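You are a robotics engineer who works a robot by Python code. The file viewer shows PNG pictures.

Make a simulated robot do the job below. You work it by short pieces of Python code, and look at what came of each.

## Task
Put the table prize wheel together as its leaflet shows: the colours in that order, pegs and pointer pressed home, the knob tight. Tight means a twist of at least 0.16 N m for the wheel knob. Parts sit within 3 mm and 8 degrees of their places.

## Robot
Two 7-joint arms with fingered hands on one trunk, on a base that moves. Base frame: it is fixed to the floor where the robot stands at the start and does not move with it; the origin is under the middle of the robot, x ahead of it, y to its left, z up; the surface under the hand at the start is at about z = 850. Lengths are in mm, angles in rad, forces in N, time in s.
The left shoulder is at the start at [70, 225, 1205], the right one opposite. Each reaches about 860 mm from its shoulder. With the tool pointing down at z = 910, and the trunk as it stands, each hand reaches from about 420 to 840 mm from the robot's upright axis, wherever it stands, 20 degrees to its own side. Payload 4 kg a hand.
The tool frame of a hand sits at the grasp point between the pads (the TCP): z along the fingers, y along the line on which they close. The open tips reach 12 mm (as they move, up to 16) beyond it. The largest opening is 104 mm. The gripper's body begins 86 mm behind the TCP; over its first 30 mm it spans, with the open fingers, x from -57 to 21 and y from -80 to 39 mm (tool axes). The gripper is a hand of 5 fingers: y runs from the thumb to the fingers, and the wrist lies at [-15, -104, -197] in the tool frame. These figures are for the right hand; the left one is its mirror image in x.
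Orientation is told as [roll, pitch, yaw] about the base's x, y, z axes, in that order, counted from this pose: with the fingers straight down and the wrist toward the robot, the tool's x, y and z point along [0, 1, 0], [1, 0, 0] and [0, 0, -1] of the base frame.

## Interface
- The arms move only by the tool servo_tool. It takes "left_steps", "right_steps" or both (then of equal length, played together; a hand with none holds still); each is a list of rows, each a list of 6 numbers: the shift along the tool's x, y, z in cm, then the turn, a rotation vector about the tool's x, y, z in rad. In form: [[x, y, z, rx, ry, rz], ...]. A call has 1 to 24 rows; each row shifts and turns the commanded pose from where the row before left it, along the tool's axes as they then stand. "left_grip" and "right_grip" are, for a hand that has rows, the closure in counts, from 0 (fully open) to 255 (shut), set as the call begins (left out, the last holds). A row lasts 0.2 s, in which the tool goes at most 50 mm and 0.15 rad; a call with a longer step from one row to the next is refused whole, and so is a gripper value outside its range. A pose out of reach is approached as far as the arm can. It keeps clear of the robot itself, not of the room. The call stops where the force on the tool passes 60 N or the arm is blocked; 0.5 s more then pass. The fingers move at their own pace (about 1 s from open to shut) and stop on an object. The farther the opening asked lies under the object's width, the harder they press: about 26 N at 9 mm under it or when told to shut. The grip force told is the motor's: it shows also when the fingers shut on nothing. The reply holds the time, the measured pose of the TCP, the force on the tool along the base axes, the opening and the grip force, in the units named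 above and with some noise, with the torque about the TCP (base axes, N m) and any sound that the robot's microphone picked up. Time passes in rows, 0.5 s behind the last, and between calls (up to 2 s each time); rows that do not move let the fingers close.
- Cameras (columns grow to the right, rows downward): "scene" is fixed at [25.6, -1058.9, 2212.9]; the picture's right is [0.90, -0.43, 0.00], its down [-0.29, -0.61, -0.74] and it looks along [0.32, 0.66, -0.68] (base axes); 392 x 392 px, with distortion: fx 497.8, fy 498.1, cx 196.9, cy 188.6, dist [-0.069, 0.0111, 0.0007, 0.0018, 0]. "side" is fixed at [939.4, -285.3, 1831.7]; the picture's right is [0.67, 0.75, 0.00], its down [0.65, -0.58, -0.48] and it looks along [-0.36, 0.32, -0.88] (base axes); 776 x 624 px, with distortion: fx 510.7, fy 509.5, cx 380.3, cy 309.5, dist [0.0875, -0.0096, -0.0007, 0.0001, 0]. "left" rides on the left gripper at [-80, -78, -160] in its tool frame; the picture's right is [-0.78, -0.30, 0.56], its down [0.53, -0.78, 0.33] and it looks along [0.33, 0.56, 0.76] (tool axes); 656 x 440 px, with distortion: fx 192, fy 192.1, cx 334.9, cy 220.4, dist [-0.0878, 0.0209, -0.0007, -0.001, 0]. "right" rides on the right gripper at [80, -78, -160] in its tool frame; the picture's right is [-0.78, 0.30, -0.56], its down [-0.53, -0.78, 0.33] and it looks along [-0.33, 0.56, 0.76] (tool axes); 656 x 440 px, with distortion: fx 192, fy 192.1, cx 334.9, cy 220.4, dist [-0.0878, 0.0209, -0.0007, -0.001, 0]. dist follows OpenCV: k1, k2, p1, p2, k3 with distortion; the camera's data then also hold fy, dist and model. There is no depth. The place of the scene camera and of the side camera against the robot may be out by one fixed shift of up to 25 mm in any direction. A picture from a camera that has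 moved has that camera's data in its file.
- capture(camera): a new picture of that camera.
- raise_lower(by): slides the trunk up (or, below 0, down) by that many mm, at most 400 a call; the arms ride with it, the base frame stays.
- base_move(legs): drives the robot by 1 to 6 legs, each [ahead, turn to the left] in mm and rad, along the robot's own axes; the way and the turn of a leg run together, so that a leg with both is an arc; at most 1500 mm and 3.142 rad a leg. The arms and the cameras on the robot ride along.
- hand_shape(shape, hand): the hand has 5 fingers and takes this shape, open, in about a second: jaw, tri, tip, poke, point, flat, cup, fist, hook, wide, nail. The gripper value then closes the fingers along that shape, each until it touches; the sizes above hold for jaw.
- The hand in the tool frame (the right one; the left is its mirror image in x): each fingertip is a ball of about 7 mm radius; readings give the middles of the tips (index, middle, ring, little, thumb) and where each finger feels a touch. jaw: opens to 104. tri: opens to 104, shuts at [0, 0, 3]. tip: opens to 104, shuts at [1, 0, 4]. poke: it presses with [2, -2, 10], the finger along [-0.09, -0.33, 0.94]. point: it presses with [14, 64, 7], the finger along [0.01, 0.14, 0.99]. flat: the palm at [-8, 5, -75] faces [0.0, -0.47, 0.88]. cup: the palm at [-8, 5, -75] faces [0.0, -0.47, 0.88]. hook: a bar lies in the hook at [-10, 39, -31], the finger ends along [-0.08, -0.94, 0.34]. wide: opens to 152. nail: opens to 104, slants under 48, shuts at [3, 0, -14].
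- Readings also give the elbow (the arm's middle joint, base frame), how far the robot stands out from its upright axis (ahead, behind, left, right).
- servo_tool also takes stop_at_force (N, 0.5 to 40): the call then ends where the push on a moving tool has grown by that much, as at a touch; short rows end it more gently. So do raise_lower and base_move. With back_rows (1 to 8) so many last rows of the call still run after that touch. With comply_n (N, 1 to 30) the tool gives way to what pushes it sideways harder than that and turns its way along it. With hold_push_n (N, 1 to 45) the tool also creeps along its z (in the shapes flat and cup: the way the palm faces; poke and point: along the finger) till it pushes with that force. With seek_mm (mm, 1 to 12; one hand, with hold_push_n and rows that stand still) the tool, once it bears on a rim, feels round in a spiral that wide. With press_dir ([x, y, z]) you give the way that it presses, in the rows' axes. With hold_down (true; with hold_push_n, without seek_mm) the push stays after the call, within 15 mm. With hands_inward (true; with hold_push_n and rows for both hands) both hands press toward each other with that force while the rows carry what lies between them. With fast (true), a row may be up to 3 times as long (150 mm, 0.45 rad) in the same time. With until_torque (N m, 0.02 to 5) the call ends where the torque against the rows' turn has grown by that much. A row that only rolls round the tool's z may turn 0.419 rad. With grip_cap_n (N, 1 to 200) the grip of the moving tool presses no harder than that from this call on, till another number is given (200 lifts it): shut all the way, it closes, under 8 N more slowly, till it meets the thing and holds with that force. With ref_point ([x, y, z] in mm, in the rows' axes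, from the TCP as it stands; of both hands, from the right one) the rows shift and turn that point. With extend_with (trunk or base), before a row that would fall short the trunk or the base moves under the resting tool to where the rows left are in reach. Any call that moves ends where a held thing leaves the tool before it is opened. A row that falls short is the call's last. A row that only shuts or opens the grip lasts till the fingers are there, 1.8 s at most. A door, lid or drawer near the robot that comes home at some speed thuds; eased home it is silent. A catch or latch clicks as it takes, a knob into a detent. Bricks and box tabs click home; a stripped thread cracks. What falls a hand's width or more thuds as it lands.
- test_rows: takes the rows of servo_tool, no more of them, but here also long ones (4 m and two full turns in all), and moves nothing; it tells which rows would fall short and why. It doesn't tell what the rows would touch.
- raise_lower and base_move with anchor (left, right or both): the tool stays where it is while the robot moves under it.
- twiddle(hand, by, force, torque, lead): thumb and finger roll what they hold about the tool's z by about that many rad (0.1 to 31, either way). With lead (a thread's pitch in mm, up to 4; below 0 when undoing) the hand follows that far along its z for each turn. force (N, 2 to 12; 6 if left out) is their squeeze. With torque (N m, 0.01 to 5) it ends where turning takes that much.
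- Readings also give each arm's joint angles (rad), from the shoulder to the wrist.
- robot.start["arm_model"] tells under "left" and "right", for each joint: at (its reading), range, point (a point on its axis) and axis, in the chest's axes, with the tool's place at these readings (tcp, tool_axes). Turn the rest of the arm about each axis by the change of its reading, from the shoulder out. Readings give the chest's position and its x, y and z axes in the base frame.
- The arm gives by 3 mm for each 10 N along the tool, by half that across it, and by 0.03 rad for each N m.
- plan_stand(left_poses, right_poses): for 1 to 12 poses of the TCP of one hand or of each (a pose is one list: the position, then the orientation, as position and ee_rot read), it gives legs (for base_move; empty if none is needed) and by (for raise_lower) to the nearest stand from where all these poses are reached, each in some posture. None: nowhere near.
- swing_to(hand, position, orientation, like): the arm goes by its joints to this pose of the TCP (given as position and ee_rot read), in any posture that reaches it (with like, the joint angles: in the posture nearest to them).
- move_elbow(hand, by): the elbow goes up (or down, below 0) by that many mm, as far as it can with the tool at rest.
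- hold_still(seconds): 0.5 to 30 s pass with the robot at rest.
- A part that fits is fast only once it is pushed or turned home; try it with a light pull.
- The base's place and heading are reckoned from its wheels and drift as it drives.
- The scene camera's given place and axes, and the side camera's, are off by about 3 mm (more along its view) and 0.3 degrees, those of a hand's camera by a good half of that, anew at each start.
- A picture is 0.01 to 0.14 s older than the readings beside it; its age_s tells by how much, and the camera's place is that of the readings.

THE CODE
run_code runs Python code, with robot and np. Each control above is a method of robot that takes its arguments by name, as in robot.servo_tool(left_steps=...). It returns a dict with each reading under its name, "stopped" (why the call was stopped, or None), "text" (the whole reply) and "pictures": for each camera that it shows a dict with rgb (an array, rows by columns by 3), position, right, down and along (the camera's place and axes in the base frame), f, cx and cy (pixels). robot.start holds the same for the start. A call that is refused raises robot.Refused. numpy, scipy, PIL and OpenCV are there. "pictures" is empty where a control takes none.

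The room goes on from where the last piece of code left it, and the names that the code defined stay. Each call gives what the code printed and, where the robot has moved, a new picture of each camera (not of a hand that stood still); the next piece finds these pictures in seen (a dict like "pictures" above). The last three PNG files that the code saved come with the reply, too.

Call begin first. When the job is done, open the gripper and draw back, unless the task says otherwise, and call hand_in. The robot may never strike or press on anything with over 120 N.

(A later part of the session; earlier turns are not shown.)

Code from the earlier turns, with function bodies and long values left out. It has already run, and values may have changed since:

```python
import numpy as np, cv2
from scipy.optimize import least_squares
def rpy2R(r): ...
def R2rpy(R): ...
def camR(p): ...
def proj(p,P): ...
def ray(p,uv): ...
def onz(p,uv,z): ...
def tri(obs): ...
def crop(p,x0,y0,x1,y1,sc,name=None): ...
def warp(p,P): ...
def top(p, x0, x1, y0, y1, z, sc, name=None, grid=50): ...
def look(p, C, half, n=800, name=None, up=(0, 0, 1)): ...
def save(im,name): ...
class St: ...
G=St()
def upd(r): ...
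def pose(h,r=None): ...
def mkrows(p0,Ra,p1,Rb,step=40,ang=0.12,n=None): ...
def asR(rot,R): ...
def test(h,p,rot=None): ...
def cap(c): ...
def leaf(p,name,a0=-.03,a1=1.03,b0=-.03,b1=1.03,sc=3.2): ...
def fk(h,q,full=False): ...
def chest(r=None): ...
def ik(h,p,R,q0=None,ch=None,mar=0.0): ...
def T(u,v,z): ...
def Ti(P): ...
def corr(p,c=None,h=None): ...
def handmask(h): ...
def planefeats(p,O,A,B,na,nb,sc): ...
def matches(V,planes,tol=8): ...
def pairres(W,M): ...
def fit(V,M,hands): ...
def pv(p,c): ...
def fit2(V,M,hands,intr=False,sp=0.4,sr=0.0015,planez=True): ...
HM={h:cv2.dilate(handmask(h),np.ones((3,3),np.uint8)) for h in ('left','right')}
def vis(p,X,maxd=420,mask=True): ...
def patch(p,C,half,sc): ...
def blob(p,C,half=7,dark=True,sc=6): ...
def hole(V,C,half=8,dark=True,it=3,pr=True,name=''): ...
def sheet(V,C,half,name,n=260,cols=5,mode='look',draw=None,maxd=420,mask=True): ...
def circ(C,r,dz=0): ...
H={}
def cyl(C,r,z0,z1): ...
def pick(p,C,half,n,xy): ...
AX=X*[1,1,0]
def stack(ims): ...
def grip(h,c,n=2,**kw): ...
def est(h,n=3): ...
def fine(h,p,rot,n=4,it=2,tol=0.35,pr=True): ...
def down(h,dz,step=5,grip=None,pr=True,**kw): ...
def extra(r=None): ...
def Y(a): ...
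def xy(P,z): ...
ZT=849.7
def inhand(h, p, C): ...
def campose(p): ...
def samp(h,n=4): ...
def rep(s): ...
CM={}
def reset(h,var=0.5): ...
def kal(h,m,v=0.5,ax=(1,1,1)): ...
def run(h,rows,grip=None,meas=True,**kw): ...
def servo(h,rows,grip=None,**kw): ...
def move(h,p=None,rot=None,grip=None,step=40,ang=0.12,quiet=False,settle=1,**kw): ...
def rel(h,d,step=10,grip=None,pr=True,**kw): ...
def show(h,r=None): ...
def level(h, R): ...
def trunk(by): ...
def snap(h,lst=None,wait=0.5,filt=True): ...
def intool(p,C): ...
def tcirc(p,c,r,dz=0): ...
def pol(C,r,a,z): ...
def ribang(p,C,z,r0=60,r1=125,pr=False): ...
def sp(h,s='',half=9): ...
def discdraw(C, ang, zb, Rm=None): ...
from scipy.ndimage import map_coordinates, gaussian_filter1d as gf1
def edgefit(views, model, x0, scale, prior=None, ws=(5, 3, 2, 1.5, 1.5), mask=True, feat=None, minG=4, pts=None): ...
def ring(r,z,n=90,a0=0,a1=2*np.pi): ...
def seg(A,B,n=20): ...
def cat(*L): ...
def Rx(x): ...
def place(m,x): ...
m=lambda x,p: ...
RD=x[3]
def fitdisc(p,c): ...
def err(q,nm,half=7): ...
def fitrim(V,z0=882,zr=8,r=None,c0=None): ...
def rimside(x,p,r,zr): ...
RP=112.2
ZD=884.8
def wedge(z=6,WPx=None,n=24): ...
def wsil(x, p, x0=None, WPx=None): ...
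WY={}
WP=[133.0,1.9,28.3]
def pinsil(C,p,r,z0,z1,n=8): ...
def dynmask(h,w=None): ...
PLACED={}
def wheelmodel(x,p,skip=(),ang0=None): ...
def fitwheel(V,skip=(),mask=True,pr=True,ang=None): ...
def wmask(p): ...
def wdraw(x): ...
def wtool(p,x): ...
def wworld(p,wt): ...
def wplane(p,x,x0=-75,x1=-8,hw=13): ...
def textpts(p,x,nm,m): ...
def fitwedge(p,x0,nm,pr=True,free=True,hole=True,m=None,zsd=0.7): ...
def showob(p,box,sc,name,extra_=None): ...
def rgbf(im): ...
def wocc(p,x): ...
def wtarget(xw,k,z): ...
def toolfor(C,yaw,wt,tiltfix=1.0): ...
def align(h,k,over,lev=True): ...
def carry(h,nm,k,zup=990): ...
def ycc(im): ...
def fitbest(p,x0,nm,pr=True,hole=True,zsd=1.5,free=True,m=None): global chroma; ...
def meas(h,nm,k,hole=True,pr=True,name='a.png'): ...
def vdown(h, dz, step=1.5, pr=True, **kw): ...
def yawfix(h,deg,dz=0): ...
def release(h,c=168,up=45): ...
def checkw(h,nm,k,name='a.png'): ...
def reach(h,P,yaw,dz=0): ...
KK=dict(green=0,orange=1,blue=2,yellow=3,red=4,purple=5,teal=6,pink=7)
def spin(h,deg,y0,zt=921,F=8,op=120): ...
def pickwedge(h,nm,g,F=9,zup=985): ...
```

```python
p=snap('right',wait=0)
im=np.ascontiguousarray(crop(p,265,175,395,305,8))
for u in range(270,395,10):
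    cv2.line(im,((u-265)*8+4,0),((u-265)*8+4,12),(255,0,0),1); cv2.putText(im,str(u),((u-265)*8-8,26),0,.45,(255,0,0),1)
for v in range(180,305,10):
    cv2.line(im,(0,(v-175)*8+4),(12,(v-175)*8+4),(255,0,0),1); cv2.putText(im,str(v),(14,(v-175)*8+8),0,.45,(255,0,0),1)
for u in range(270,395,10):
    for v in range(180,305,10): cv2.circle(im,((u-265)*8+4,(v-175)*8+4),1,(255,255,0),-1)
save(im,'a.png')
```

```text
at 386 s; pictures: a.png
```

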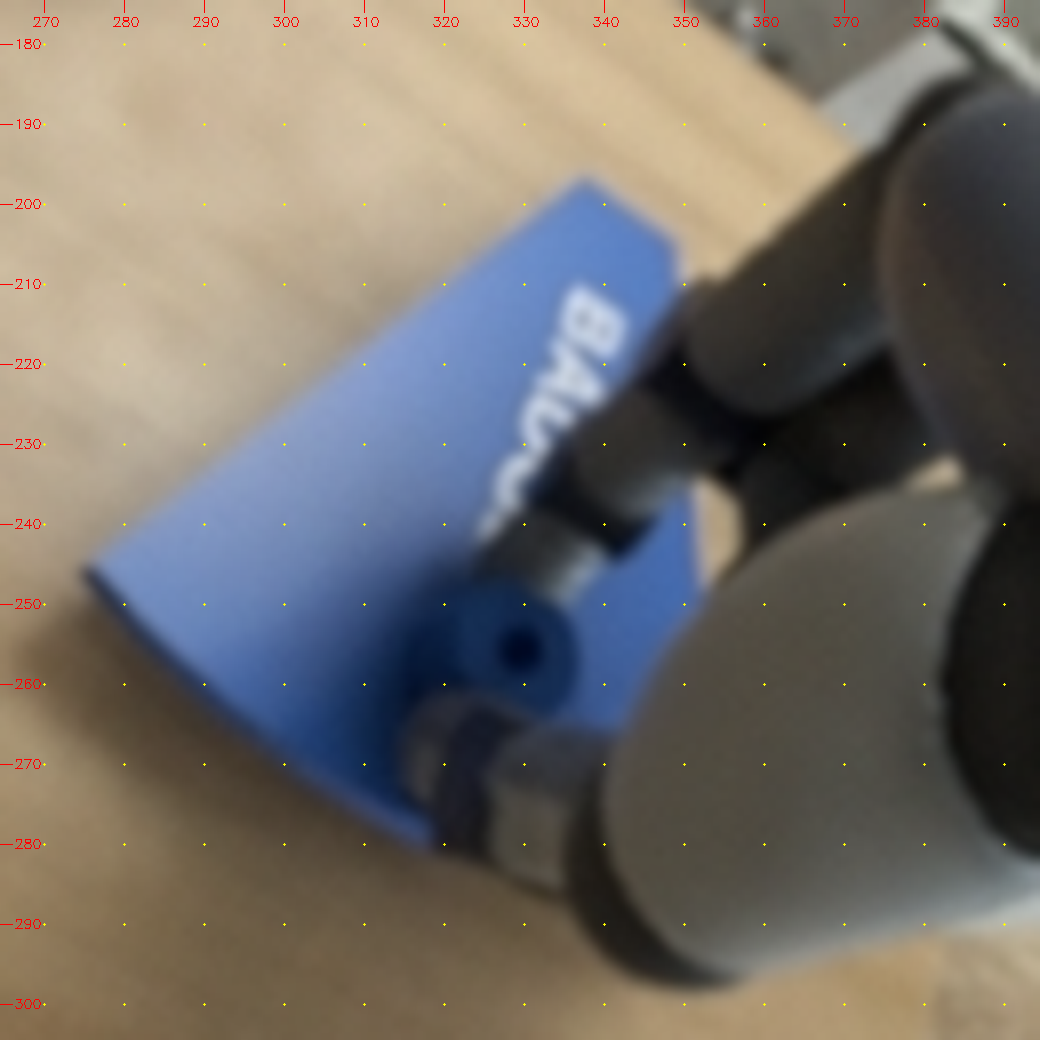

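```python
def wmask(p):
    m=np.zeros((440,656),np.uint8)
    P1_=np.array([[321,243],[333,226],[346,212],[351,206],[380,181],[410,180],[440,200],[500,250],[600,265],[669,280],[669,440],[470,440],[440,400],[425,345],[398,292],[355,301],[336,291],[316,284],[312,266],[322,258],[340,263],[346,252],[352,248],[356,244],[355,237],[350,236],[343,247],[335,252],[323,249]])
    if p['hand']=='left': P1_=np.c_[669-P1_[:,0],P1_[:,1]]
    cv2.fillPoly(m,[P1_.astype(np.int32)],255); return m
def wedge(z=6,WPx=None,n=40):
    Ro,d,xi=WPx or WP; s,c=np.sin(np.pi/8),np.cos(np.pi/8)
    yi=(xi*s-d)/c; ao=np.pi/8-np.arcsin(d/Ro); xo,yo=Ro*np.cos(ao),Ro*np.sin(ao)
    m=cat(ring(Ro,z,n,-ao*0.95,ao*0.98),seg([xo,yo,z],[xi,yi,z],n),seg([xi,yi*.85,z],[xi,-yi*.85,z],8),seg([xi,-yi,z],[xo,-yo,z],n))
    return m[0]-[RP,0,0],m[1]
G.hz=19.0
def zfix(p,x):
    # slide the start pose along the camera's ray to the expected depth in the hand
    x=x.copy(); v=x[:3]-p['position']; v/=np.linalg.norm(v); x[:3]+=v*(G.hz-intool(p,x[:3])[2])/(v@p['tR'][:,2]); return x
x=zfix(p,wworld(p,G.wt)); x[3:5]=0
for zs in (0.5,3): y=fitbest(p,x,'blue',zsd=zs)
y=fitbest(p,x,'blue',zsd=0.5); G.wt=wtool(p,y)
move('left',T(490,280,1000),Y(-0.6),quiet=True)
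carry('right','blue',2)
p=snap('right'); x=fitbest(p,zfix(p,wworld(p,G.wt)),'blue',zsd=0.5); xw=fitwheel([p],skip=(2,),mask=wocc(p,x))
pl=snap('left'); 
a=sheet([p],x[:3]+Rx(x)@[-25,0,0],85,None,n=700,mask=False,draw=wdraw(x)); b=sheet([pl],x[:3]+Rx(x)@[-25,0,0],85,None,n=700,mask=False,draw=wdraw(x))
save(np.hstack([a,b]),'a.png')
```

```text
wedge [ 710.08 -404.28  861.84] tilt [ 4. 19.] yaw -179.89 ((75, 0.12), 'ycc') tool [-0.29 -1.5  18.97]
wedge [ 710.04 -404.27  861.9 ] tilt [ 3. 19.] yaw -179.88 ((73, 0.09), 'ycc') tool [-0.29 -1.54 18.91]
wedge [ 710.08 -404.28  861.84] tilt [ 4. 19.] yaw -179.89 ((75, 0.12), 'ycc') tool [-0.29 -1.5  18.97]
right uvz [373.1 -10.7 967.7] cmd [372.9 -11.2 967.2] rot [-0.004, -0.019, -0.034] F [0.8, 0.2, 0.2] T [0.02, 0.02, -0.03] w 9.1 gf 8.9 stop: None
   >> right_touch: [[1.0, 7.4, 4.3], -, -, -, [-0.5, -9.9, 3.3]]
wedge [369.97  -8.88 952.44] tilt [12. 29.] yaw -182.84 ((77, 0.25), 'ycc') tool [ 2.18 -3.51 15.18]
wheel [483.31 -15.4  885.11] ang 88.42 (137, 0.08)
at 396 s; pictures: scene, right, left, side, a.png
```

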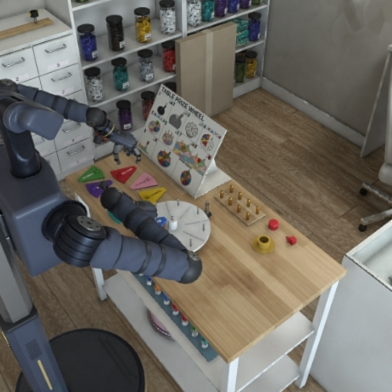

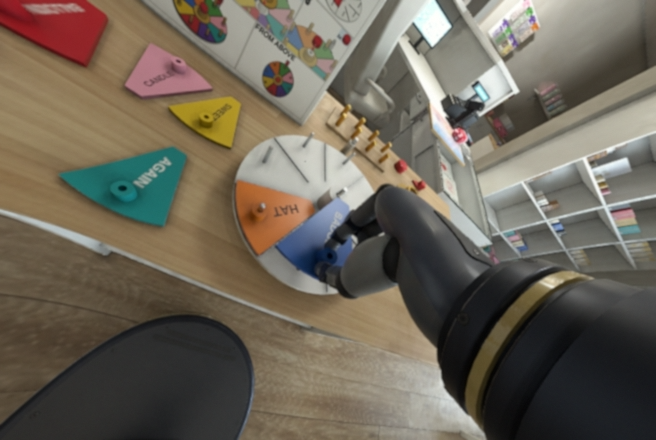

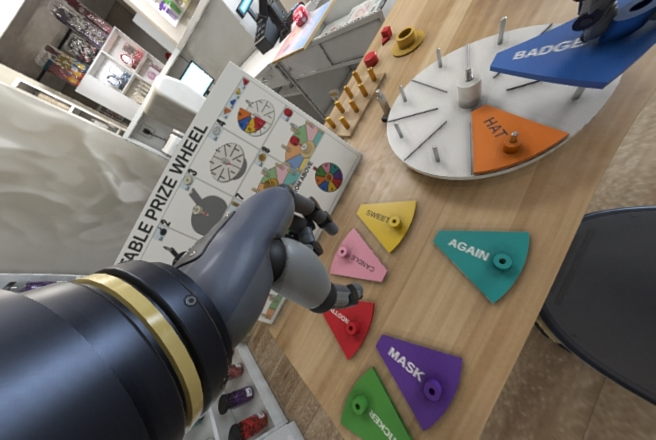

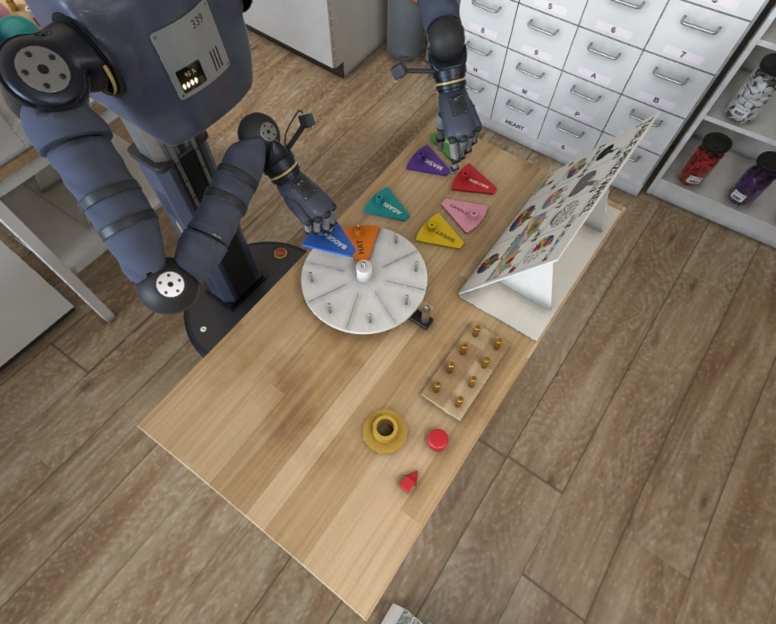

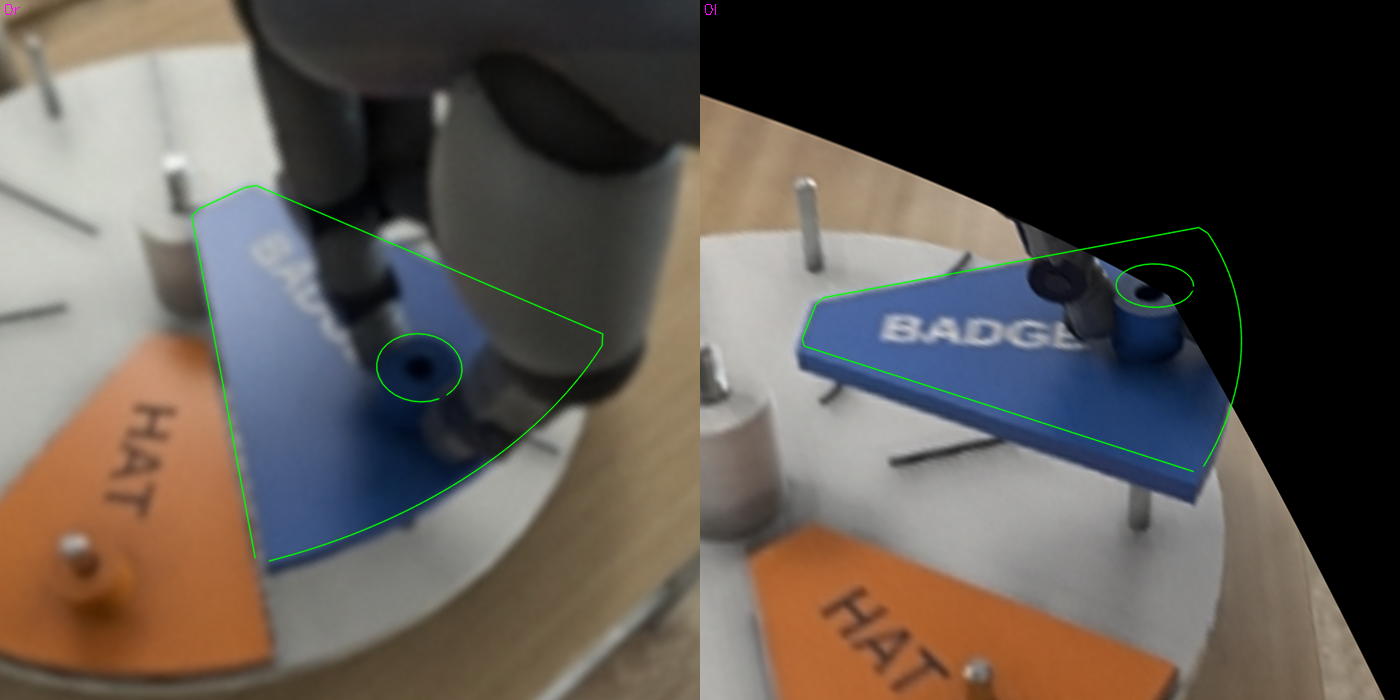

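```python
def findedges(p,im,P,Tn,w,m,minG=4):
    uv=proj(p,P); t=proj(p,P+Tn*0.1)-uv; t/=np.linalg.norm(t,axis=1,keepdims=True); n=np.c_[-t[:,1],t[:,0]]
    ok=np.isfinite(uv).all(1)&(uv[:,0]>w+2)&(uv[:,0]<im.shape[1]-w-3)&(uv[:,1]>w+2)&(uv[:,1]<im.shape[0]-w-3)
    uv=np.nan_to_num(uv); n=np.nan_to_num(n)
    if m is not None: ok&=m[np.clip(uv[:,1].astype(int),0,m.shape[0]-1),np.clip(uv[:,0].astype(int),0,m.shape[1]-1)]==0
    vis_=ok.copy()
    s=np.arange(-w-1,w+1.01,0.125); Q=uv[:,None]+s[None,:,None]*n[:,None]
    pr=np.stack([map_coordinates(im[...,c],[Q[...,1],Q[...,0]],order=1,mode='nearest') for c in range(im.shape[2])],-1)
    g=np.linalg.norm(gf1(pr,4,axis=1,order=1,mode='nearest'),axis=2)*8; g=g[:,8:-8]; s=s[8:-8]
    pk=np.zeros_like(g,bool); pk[:,1:-1]=(g[:,1:-1]>=g[:,:-2])&(g[:,1:-1]>g[:,2:])
    sc=np.where(pk,g*np.exp(-0.5*(s/(w*0.9))**2),0); i=sc.argmax(1); ok&=sc.max(1)>minG*0.7
    return ok,uv+s[i][:,None]*n,n,vis_
def efit(views,model,x0,scale,extra=None,ws=(3,2,1.5),feat=ycc,masks=None,minG=4,sig=0.3):
    x=np.array(x0,float); scale=np.array(scale,float); IM=[feat(p['rgb']) for p in views]; masks=masks or [None]*len(views)
    for w in ws:
        xs=x.copy(); ob=[findedges(p,im,*model(x,p,xs),w,m,minG) for p,im,m in zip(views,IM,masks)]; c=1.0 if w<=2 else 2.5
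        def ed(xx): return np.nan_to_num(np.concatenate([((proj(p,model(xx,p,xs)[0])-o[1])*o[2]).sum(1)[o[0]]/sig for p,o in zip(views,ob)]))
        def f(y):
            r=ed(y*scale); r=np.sign(r)*c*np.sqrt(np.log1p((r/c)**2))*0.5
            return np.r_[r,extra(y*scale)] if extra else r
        s_=least_squares(f,x/scale,max_nfev=30); x=s_.x*scale
    r=ed(x); nv=sum(o[3].sum() for o in ob); G.ob=[o[:3] for o in ob]
    G.fit=(int(len(r)),int(nv),float(np.round(np.median(abs(r))*sig,2)) if len(r) else 9)
    G.cost=(np.log1p(r*r).sum()+3.0*(nv-len(r))+(4*(extra(x)**2).sum() if extra else 0))/max(nv,1)
    return x
def fitw(views,x0,nm,masks,hole=True,sd=(3,3,.5,.025,.025,.2),pr=True,starts=(0,-3,3)):
    x0=np.array(x0,float); best=None; sd=np.array(sd); p=views[0]
    ob=[]
    if hole: hb,dd=blob(p,x0[:3]+Rx(x0)@[0,0,19.4],6); ob=[(p,np.array([0,0,19.4]),proj(p,hb),0.15)]
    def mk(ob): return lambda y:np.concatenate([(y-x0)/sd]+[(proj(q,y[:3]+Rx(y)@L)-uv)/s for q,L,uv,s in ob])
    for ft in (ycc,rgbf):
        for da in starts:
            xi=x0.copy(); xi[5]+=np.radians(da)
            if hole: xi[:2]+=(hb-(x0[:3]+Rx(x0)@[0,0,19.4]))[:2]
            x=efit(views,lambda y,q,xs:wsil(y,q,xs),xi,[1,1,1,.01,.01,.01],mk(ob),(3,2,1.5),ft,masks); c=G.cost*(1 if ft is ycc else 1.1)
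            if best is None or c<best[0]: best=(c,x,ft)
    _,x,ft=best
    tp=[(q,L,uv,0.4) for q,m in zip(views,masks) for L,uv in textpts(q,x,nm,m)]
    tp=[t for t in tp if np.linalg.norm(proj(t[0],x[:3]+Rx(x)@t[1])-t[2])<1.2]
    x=efit(views,lambda y,q,xs:wsil(y,q,xs),x,[1,1,1,.01,.01,.01],mk(ob+tp),(1.5,1.5),ft,masks)
    if pr: print('wedge',Ti(x[:3]),'tilt',(x[3:5]*1000).round(0),'yaw %.2f'%np.degrees(x[5]),G.fit,'%.2f'%G.cost,ft.__name__,len(tp),'tool',intool(p,x[:3]))
    return x
def fitbest(p,x0,nm,pr=True,hole=True,zsd=0.5,free=True,m=None):
    return fitw([p],x0,nm,[wmask(p) if m is None else m],hole,(3,3,zsd,.025,.025,.2) if free else (3,3,.7,.002,.002,.05),pr)
def meas(h,nm,k,hole=True,pr=True,name='a.png',second=False):
    p=snap(h); x0=zfix(p,wworld(p,G.wt)); xw=fitwheel([p],skip=(k,),mask=wocc(p,x0),pr=pr); G.ang=xw[3]; V=[p];Ms=[wmask(p)]
    if second:
        o='left' if h=='right' else 'right'; q=snap(o,wait=0); mo=np.maximum(wocc(q,x0),HM[o]); xo=fitwheel([q],skip=(k,),mask=mo,pr=pr)
        q['position']=q['position']+xw[:3]-xo[:3]; V.append(q); mm=HM[o].copy()
        tp_,tR_=p['tp'],p['tR']; pts=np.array([[a,b,c] for a in (-11,11) for b,c in ((-28,8),(26,12),(-50,-60),(50,-60))]); cv2.fillPoly(mm,[cv2.convexHull(np.nan_to_num(proj(q,tp_+pts@tR_.T)).clip(-3000,3000).astype(np.int32))],255); Ms.append(mm)
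    x=fitw(V,x0,nm,Ms,hole,pr=pr); G.wt=wtool(p,x)
    C,yaw=wtarget(xw,k,x[2]); dy=(np.degrees(x[5]-yaw)+180)%360-180; G.off=(np.linalg.norm((x[:3]-C)[:2]),dy,x[2]-xw[2]-8,np.linalg.norm(x[3:5]))
    print('  off uv',Ti(x[:3]-C)[:2],'dyaw %.2f'%dy,'over disc %.1f'%(x[2]-xw[2]-8))
    save(np.hstack([sheet([q],x[:3]+Rx(x)@[-25,0,0],85,None,n=700,mask=False,draw=wdraw(x)) for q in V]),name)
    G.m=(p,x,xw); return p,x,xw
move('left',T(460,250,990),Y(-0.85),quiet=True)
meas('right','blue',2); meas('right','blue',2,second=True)
```

```text
wheel [483.41 -15.47 885.09] ang 88.47 (139, 0.15)
wedge [372.07 -11.47 948.61] tilt [-12.   5.] yaw -181.37 (67, 77, 0.12) 0.89 rgbf 0 tool [-0.33 -1.4  19.06]
  off uv [0.82 1.  ] dyaw 0.17 over disc 55.5
wheel [483.35 -15.43 885.1 ] ang 88.44 (139, 0.14)
wheel [482.87 -15.29 883.5 ] ang 88.19 (167, 0.08)
wedge [371.39 -10.77 949.87] tilt [-3.  5.] yaw -181.82 (152, 161, 0.13) 0.87 rgbf 1 tool [ 0.34 -2.08 17.79]
  off uv [0.2  1.61] dyaw -0.26 over disc 56.8
at 399 s; pictures: scene, left, side, a.png
```

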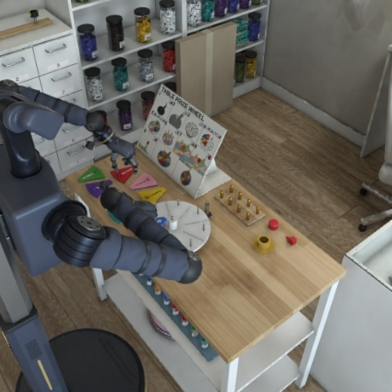

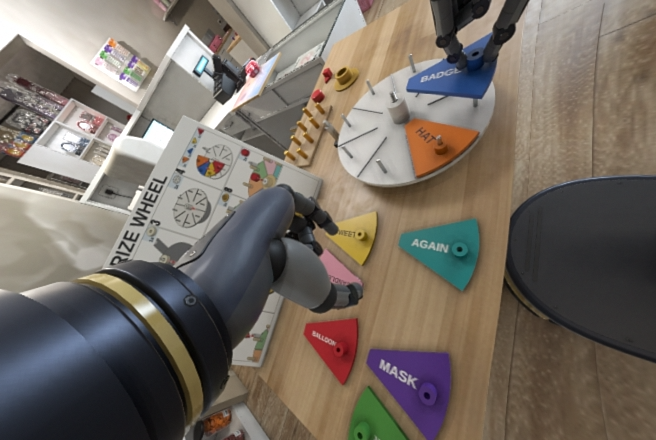

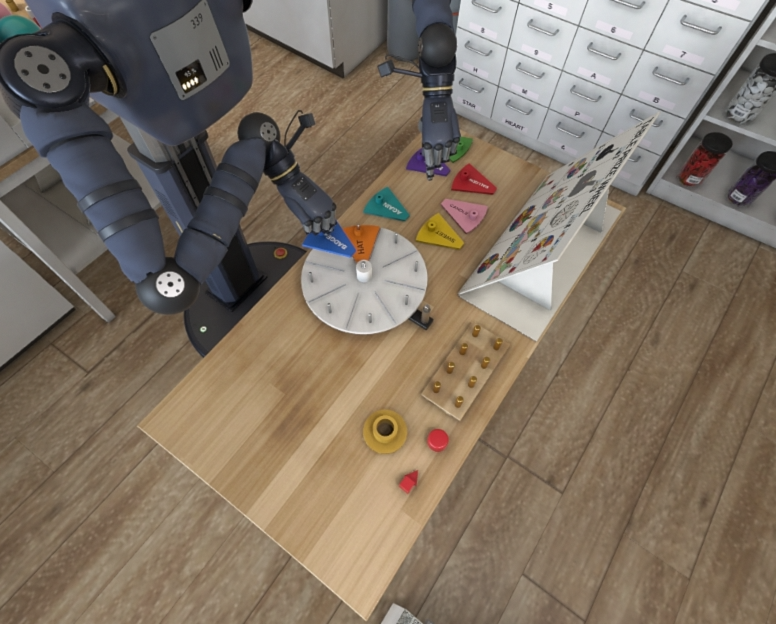

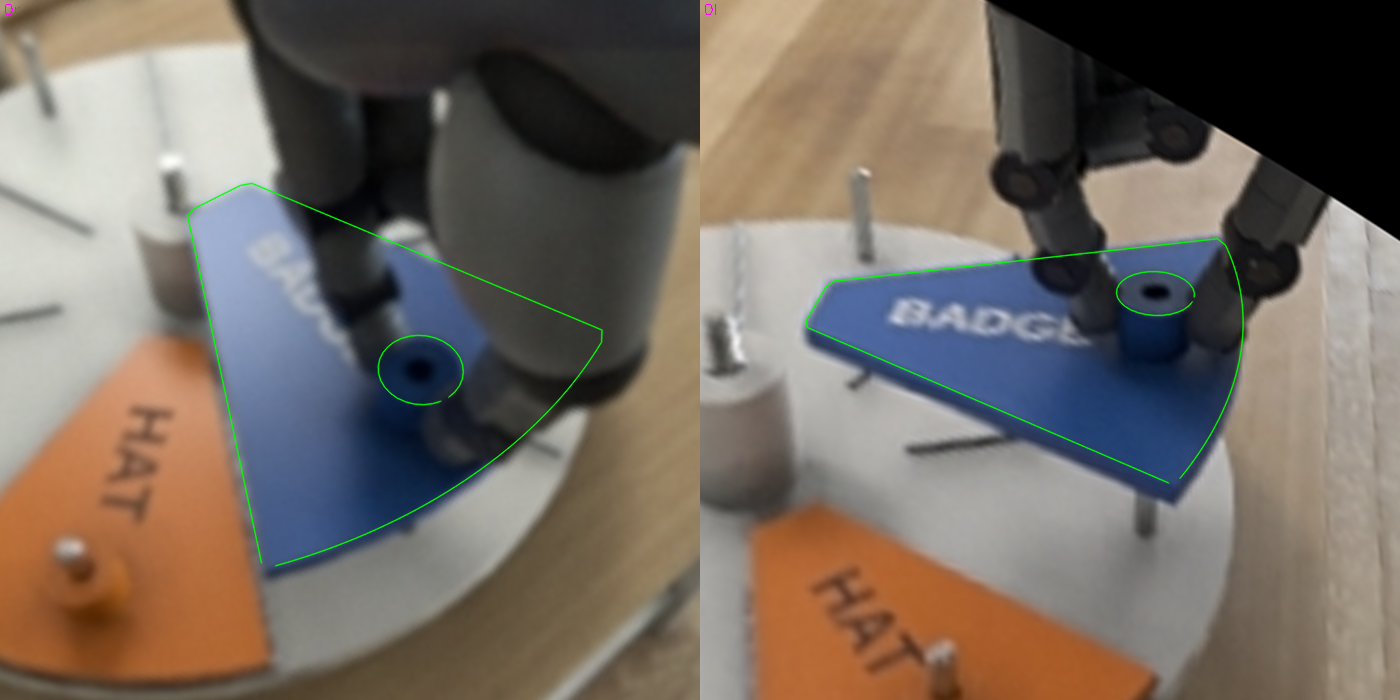

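```python
G.hz=18.4
def hover(h,nm,k,second=False):
    align(h,k,37); meas(h,nm,k,second=second)
    for i in range(3):
        if G.off[0]>0.5 or abs(G.off[1])>2.5 or G.off[3]>0.025: align(h,k,36); meas(h,nm,k,second=second)
def insert(h,nm,k,second=False):
    r=vdown(h,G.off[2]-21,1.2,stop_at_force=3); meas(h,nm,k,second=second)
    return r['stopped'] is None and G.off[2]<24
def seat(h,nm,k,second=False):
    r=vdown(h,G.off[2]-7,2,stop_at_force=3.5); meas(h,nm,k,hole=False,second=second)
    for i in range(3):
        if abs(G.off[1])>0.6: yawfix(h,-G.off[1]); meas(h,nm,k,hole=False,second=second,pr=False)
    vdown(h,G.off[2]+2,1,stop_at_force=2.5); meas(h,nm,k,hole=False,second=second); show(h)
hover('right','blue',2,True)
if insert('right','blue',2,True): seat('right','blue',2,True)
```

```text
wheel [484.03 -15.43 885.55] ang 88.47 (136, 0.08)
wheel [482.63 -15.14 883.64] ang 88.25 (180, 0.11)
wedge [371.02 -12.36 929.75] tilt [0. 3.] yaw -181.70 (156, 159, 0.13) 0.55 ycc 1 tool [ 0.18 -1.82 18.15]
  off uv [-0.85  0.08] dyaw -0.17 over disc 36.2
wheel [483.38 -14.72 884.59] ang 88.50 (134, 0.16)
wheel [482.93 -15.37 883.38] ang 88.21 (177, 0.08)
wedge [372.05 -12.39 929.45] tilt [-8.  3.] yaw -181.34 (151, 161, 0.12) 0.54 ycc 2 tool [ 0.11 -1.81 18.35]
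  off uv [ 0.83 -0.61] dyaw 0.16 over disc 36.9
wheel [483.97 -15.29 884.58] ang 88.30 (133, 0.16)
wheel [482.74 -15.3  883.52] ang 88.23 (183, 0.09)
wedge [371.2  -12.12 928.26] tilt [-0. -1.] yaw -181.43 (145, 161, 0.13) 0.63 ycc 1 tool [-0.05 -1.66 18.63]
  off uv [-0.62 -0.16] dyaw 0.27 over disc 35.7
wheel [483.55 -15.88 885.22] ang 88.43 (137, 0.17)
wheel [482.88 -15.37 883.45] ang 88.21 (178, 0.08)
wedge [371.43 -11.25 929.29] tilt [ 3. -2.] yaw -182.13 (155, 160, 0.13) 0.63 rgbf 2 tool [ 0.37 -2.05 17.79]
  off uv [0.04 1.54] dyaw -0.56 over disc 36.1
right uvz [373.3 -11.6 930.1] cmd [373.  -11.8 931.9] rot [0.004, -0.03, -0.034] F [0.9, 1.0, -1.3] T [0.02, 0.06, -0.01] w 9.1 gf 8.5 stop: None
   >> right_touch: [[1.7, 6.5, 4.4], -, -, -, [0.7, -10.7, 3.4]]
wheel [483.35 -15.42 885.36] ang 88.49 (132, 0.09)
wheel [483.35 -15.5  883.28] ang 88.32 (187, 0.08)
wedge [371.45 -11.2  913.89] tilt [0. 4.] yaw -182.15 (155, 160, 0.13) 0.57 rgbf 1 tool [ 0.39 -2.18 17.83]
  off uv [0.26 1.26] dyaw -0.64 over disc 20.5
right uvz [373.6 -12.1 918. ] cmd [373.1 -11.8 918.2] rot [0.004, -0.03, -0.035] F [0.3, 0.0, -0.6] T [-0.02, 0.0, 0.0] w 9.1 gf 9.2 stop: None
   >> right_touch: [[0.9, 6.5, 3.9], -, -, -, [1.1, -10.1, 3.4]]
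wheel [483.97 -15.02 884.22] ang 88.43 (145, 0.1)
wheel [483.19 -15.21 883.52] ang 88.35 (185, 0.08)
wedge [373.56  -9.47 899.97] tilt [-45.   2.] yaw -181.51 (160, 166, 0.24) 1.09 ycc 0 tool [ 2.19 -0.13 18.14]
  off uv [1.74 2.49] dyaw 0.05 over disc 7.8
right uvz [374.1 -11.6 912.4] cmd [373.1 -11.7 912.4] rot [0.004, -0.03, -0.035] F [0.5, -0.2, 1.3] T [-0.01, -0.03, 0.01] w 9.1 gf 9.0 stop: stopped in row 9 (right hand): the force on the tool changed by as much as was asked; the commanded pose now lies on the row's line, as far along as the tool got
   >> right_touch: [[1.2, 7.3, 5.3], -, -, -, [0.8, -9.2, 2.3]]
wheel [481.64 -15.85 887.4 ] ang 89.42 (146, 0.2)
wheel [482.51 -14.76 884.9 ] ang 88.33 (192, 0.19)
wedge [373.2   -9.68 893.65] tilt [-46.  -5.] yaw -181.38 (109, 164, 0.24) 1.69 ycc 0 tool [ 1.94 -0.57 18.24]
  off uv [3.75 5.02] dyaw -0.80 over disc -1.7
right uvz [374.2 -11.6 912.4] cmd [373.2 -11.7 911.9] rot [0.004, -0.03, -0.035] F [-0.2, -0.1, 1.2] T [0.02, 0.02, 0.05] w 9.1 gf 9.3 stop: None
   >> right_touch: [[1.2, 8.5, 5.0], -, -, -, [-0.5, -8.8, 3.3]]
at 412 s; pictures: scene, right, side, a.png
```

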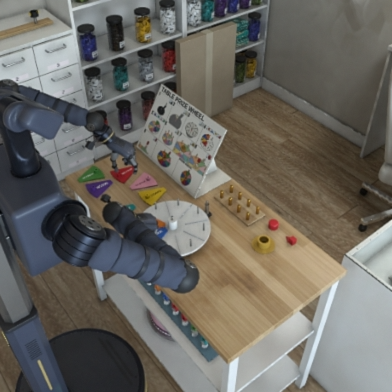

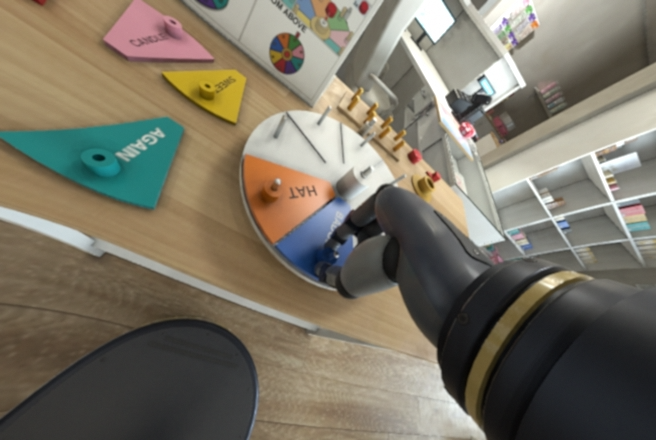

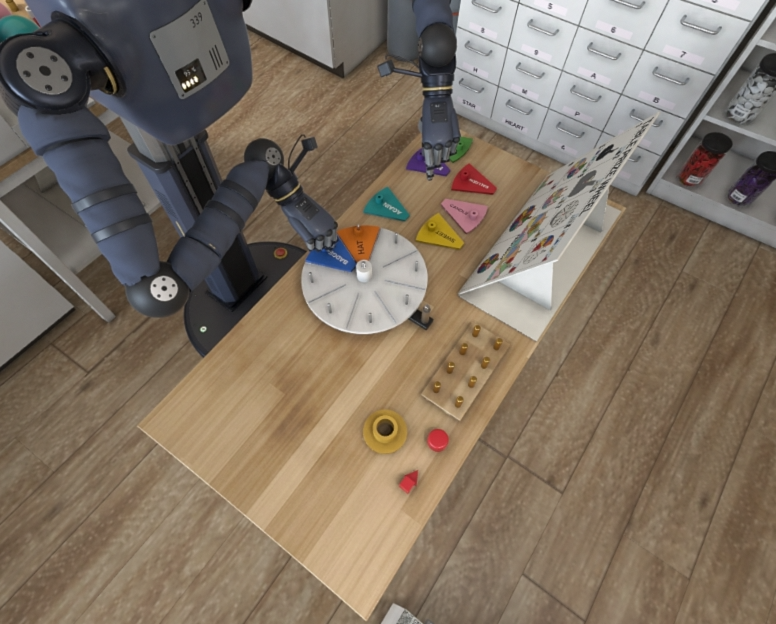

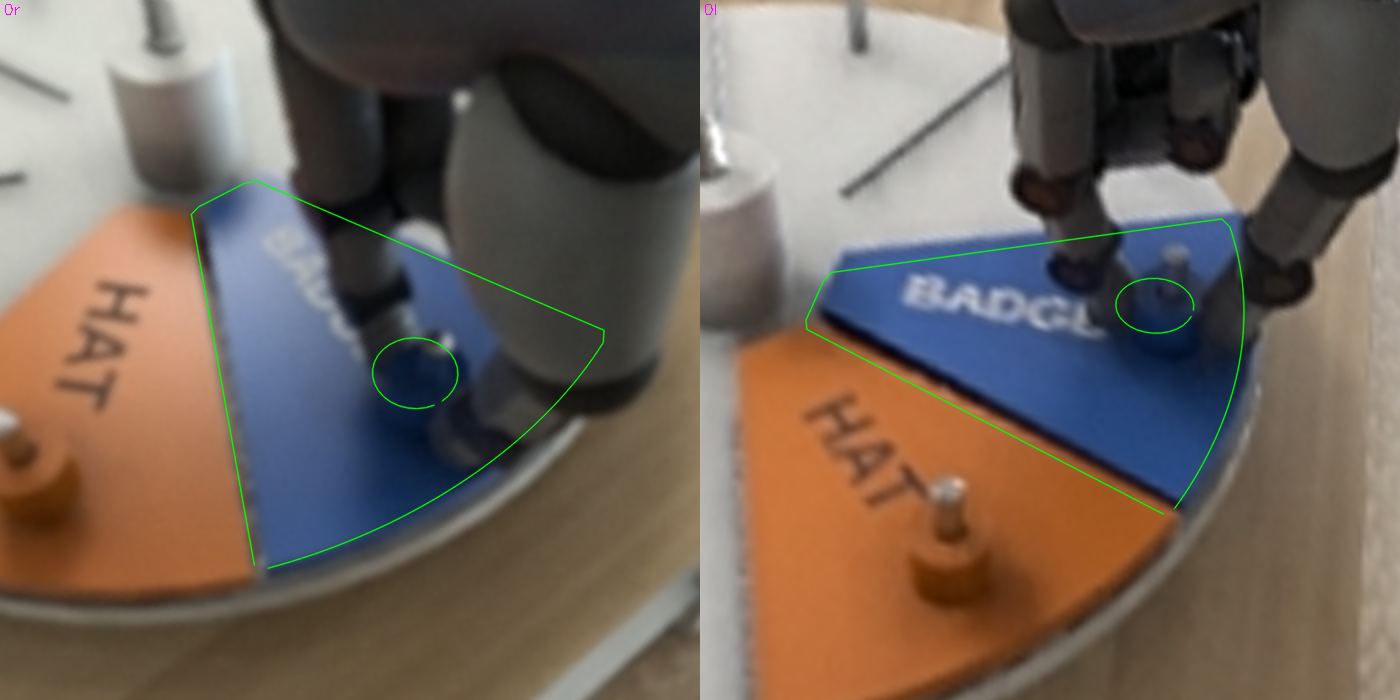

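```python
release('right'); PLACED[2]='blue'; G.ang=88.35
def wheelmodel(x,p,skip=(),ang0=None):
    c=np.r_[x[:2],0]; L=[place(rimside(x,p,RD,8),np.r_[x[:3],0,0])]
    for k in range(8):
        if k in skip: continue
        C=pol(c,RP,np.radians(x[3]+45*k),0)
        if k in PLACED: L.append(pinsil(C,p,3,x[2]+31,x[2]+38,4))
        else: L.append(pinsil(C,p,3,x[2]+11,x[2]+37))
    return cat(*L)
def textoff(p,x,nm,m):
    tp=textpts(p,x,nm,m); 
    return [np.round((Rx(x).T@(onz(p,uv,x[2]+6)-x[:3])-L)[:2],1).tolist() for L,uv in tp]
def checkw(hs,nm,k,name='a.png'):
    ims=[]
    for h in hs:
        p=snap(h); xw=fitwheel([p],pr=True); C,yaw=wtarget(xw,k,xw[2]+8); x=np.r_[C,0,0,yaw]
        print('   text offsets',textoff(p,x,nm,HM[h]))
        ims.append(sheet([p],x[:3]+Rx(x)@[-25,0,0],85,None,n=700,mask=False,draw=wdraw(x)))
    G.ang=xw[3]; save(np.hstack(ims),name)
move('right',T(440,-130,990),Y(0.5),quiet=True)
checkw(['right','left'],'blue',2)
```

```text
wheel [484.75 -14.6  884.68] ang 88.60 (193, 0.18)
   text offsets [[0.4, -0.0], [0.4, -0.1]]
wheel [482.59 -15.17 883.79] ang 88.38 (218, 0.16)
   text offsets [[-0.3, 0.4], [-0.3, 0.2]]
at 419 s; pictures: scene, right, side, a.png
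```

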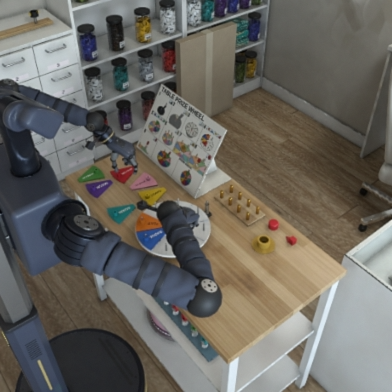

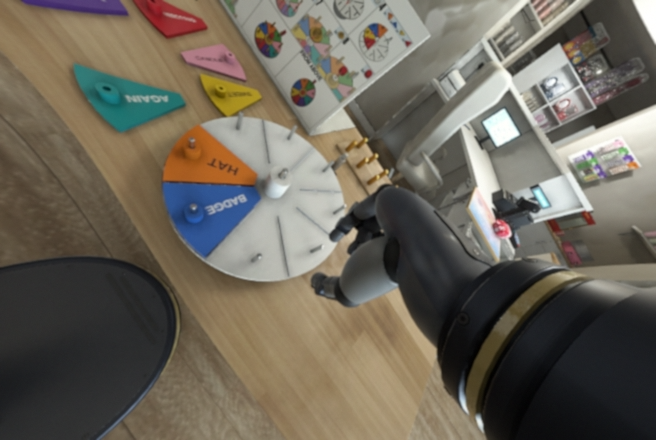

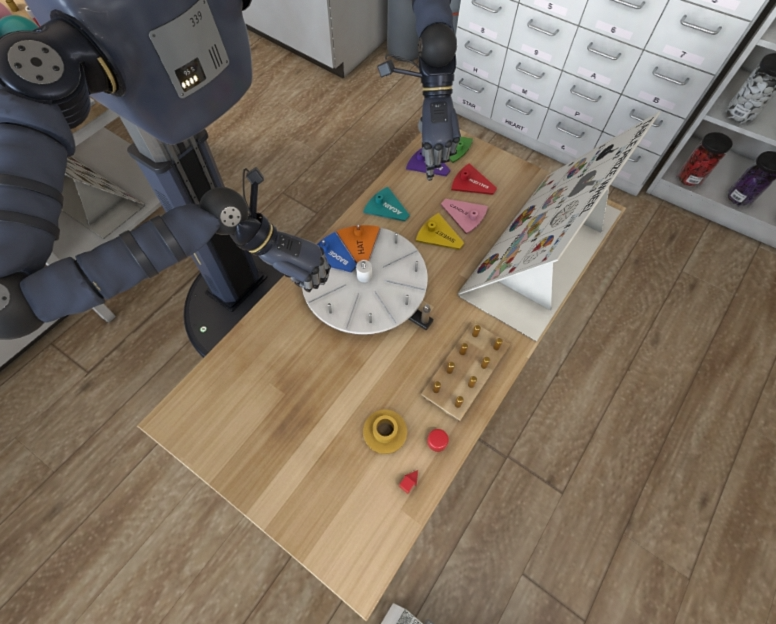

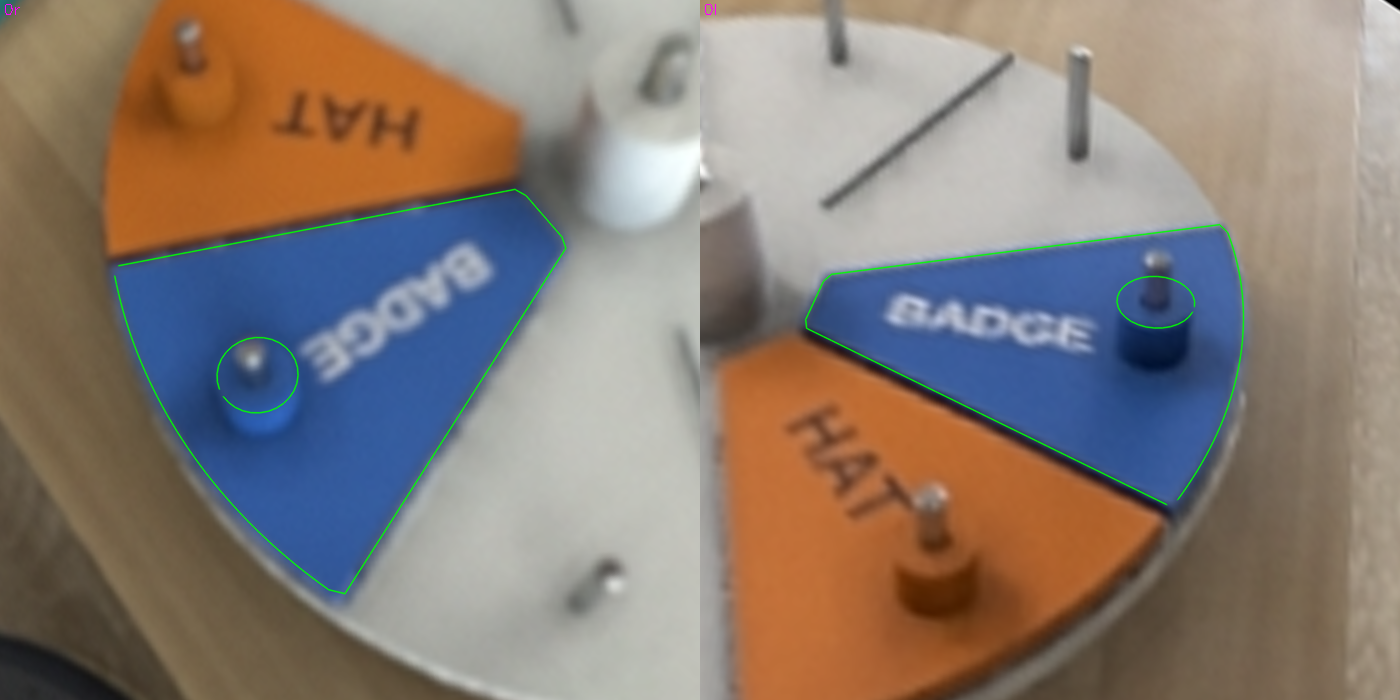

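```python
move('left',T(510,330,1000),Y(0),quiet=True)
spin('right',-88.4,1.15)
move('right',T(470,-300,1010),Y(0.7),quiet=True)
G.hz=18.8
pickwedge('left','yellow',0.0)
```

```text
wheel [484.84 -15.21 885.45] ang 88.57 (193, 0.18)
right uvz [484.6 -14.5 919.4] cmd [484.8 -15.1 920.8] rot [0.006, 0.0, 1.153] F [1.1, -0.3, 0.4] T [0.01, -0.01, -0.03] w 53.9 gf 0.0 stop: None
right uvz [484.6 -14.  919.8] cmd [484.8 -15.1 920.8] rot [0.006, -0.002, 1.153] F [0.12, 0.42, 0.18] T [0.01, -0.01, -0.01] w 26.4 gf 7.4 stop: None
   >> right_touch: [[0.6, 15.9, 3.9], -, -, -, [1.2, -16.5, 3.7]]
right uvz [484.5 -14.8 919.9] cmd [484.6 -14.9 920.3] rot [0.004, -0.001, -0.386] F [-0.57, -1.29, 0.09] T [-0.01, -0.02, 0.01] w 26.7 gf 7.9 stop: None
   >> right_touch: [[1.1, 13.7, 3.8], -, -, -, [-0.1, -15.7, 2.9]]
wheel [484.12 -16.3  883.88] ang -4.33 (140, 0.26)
seen [0.27 0.23 0.  ] tool [-0.16 -0.12 16.87]
seen [-0.27  0.28  0.  ] tool [ 0.21 -0.51  5.64]
wedge [516.59 202.09 849.88] tilt [-0.  0.] yaw 180.31 (60, 74, 0.12) 1.08 ycc 1 tool [-0.43  0.96 18.57]
left uvz [514.3 202.8 868.1] cmd [515.6 202.4 868.5] rot [0.005, -0.002, -0.004] F [-0.63, -0.1, 0.39] T [0.01, 0.05, 0.03] w 35.9 gf 0.0 stop: None
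left uvz [514.3 202.8 868.3] cmd [515.6 202.4 868.5] rot [0.005, -0.002, -0.004] F [0.09, -0.13, 0.99] T [0.01, -0.03, -0.04] w 10.5 gf 9.1 stop: None
   >> left_touch: [[-0.8, 8.0, 4.5], -, -, -, [-0.9, -8.9, 2.7]]
wedge [514.53 201.9  849.73] tilt [-18.   2.] yaw 179.43 (75, 76, 0.12) 0.99 ycc 2 tool [-0.67 -1.16 18.67]
wedge [514.32 201.62 862.09] tilt [-11.  11.] yaw -180.38 (74, 76, 0.12) 0.49 rgbf 1 tool [-0.83 -1.53 18.32]
wedge [514.33 201.63 862.23] tilt [-13.  13.] yaw -180.31 (70, 75, 0.12) 0.60 ycc 1 tool [-0.81 -1.53 18.18]
left uvz [516.6 203.  879.9] cmd [515.8 202.3 880.4] rot [0.005, -0.002, -0.004] F [0.02, -0.07, -0.49] T [0.02, 0.03, 0.01] w 11.0 gf 9.2 stop: None
   >> left_touch: [[-0.7, 8.2, 4.1], -, -, -, [-0.1, -9.4, 2.6]]
at 457 s; pictures: scene, right, left, side, a.png
```

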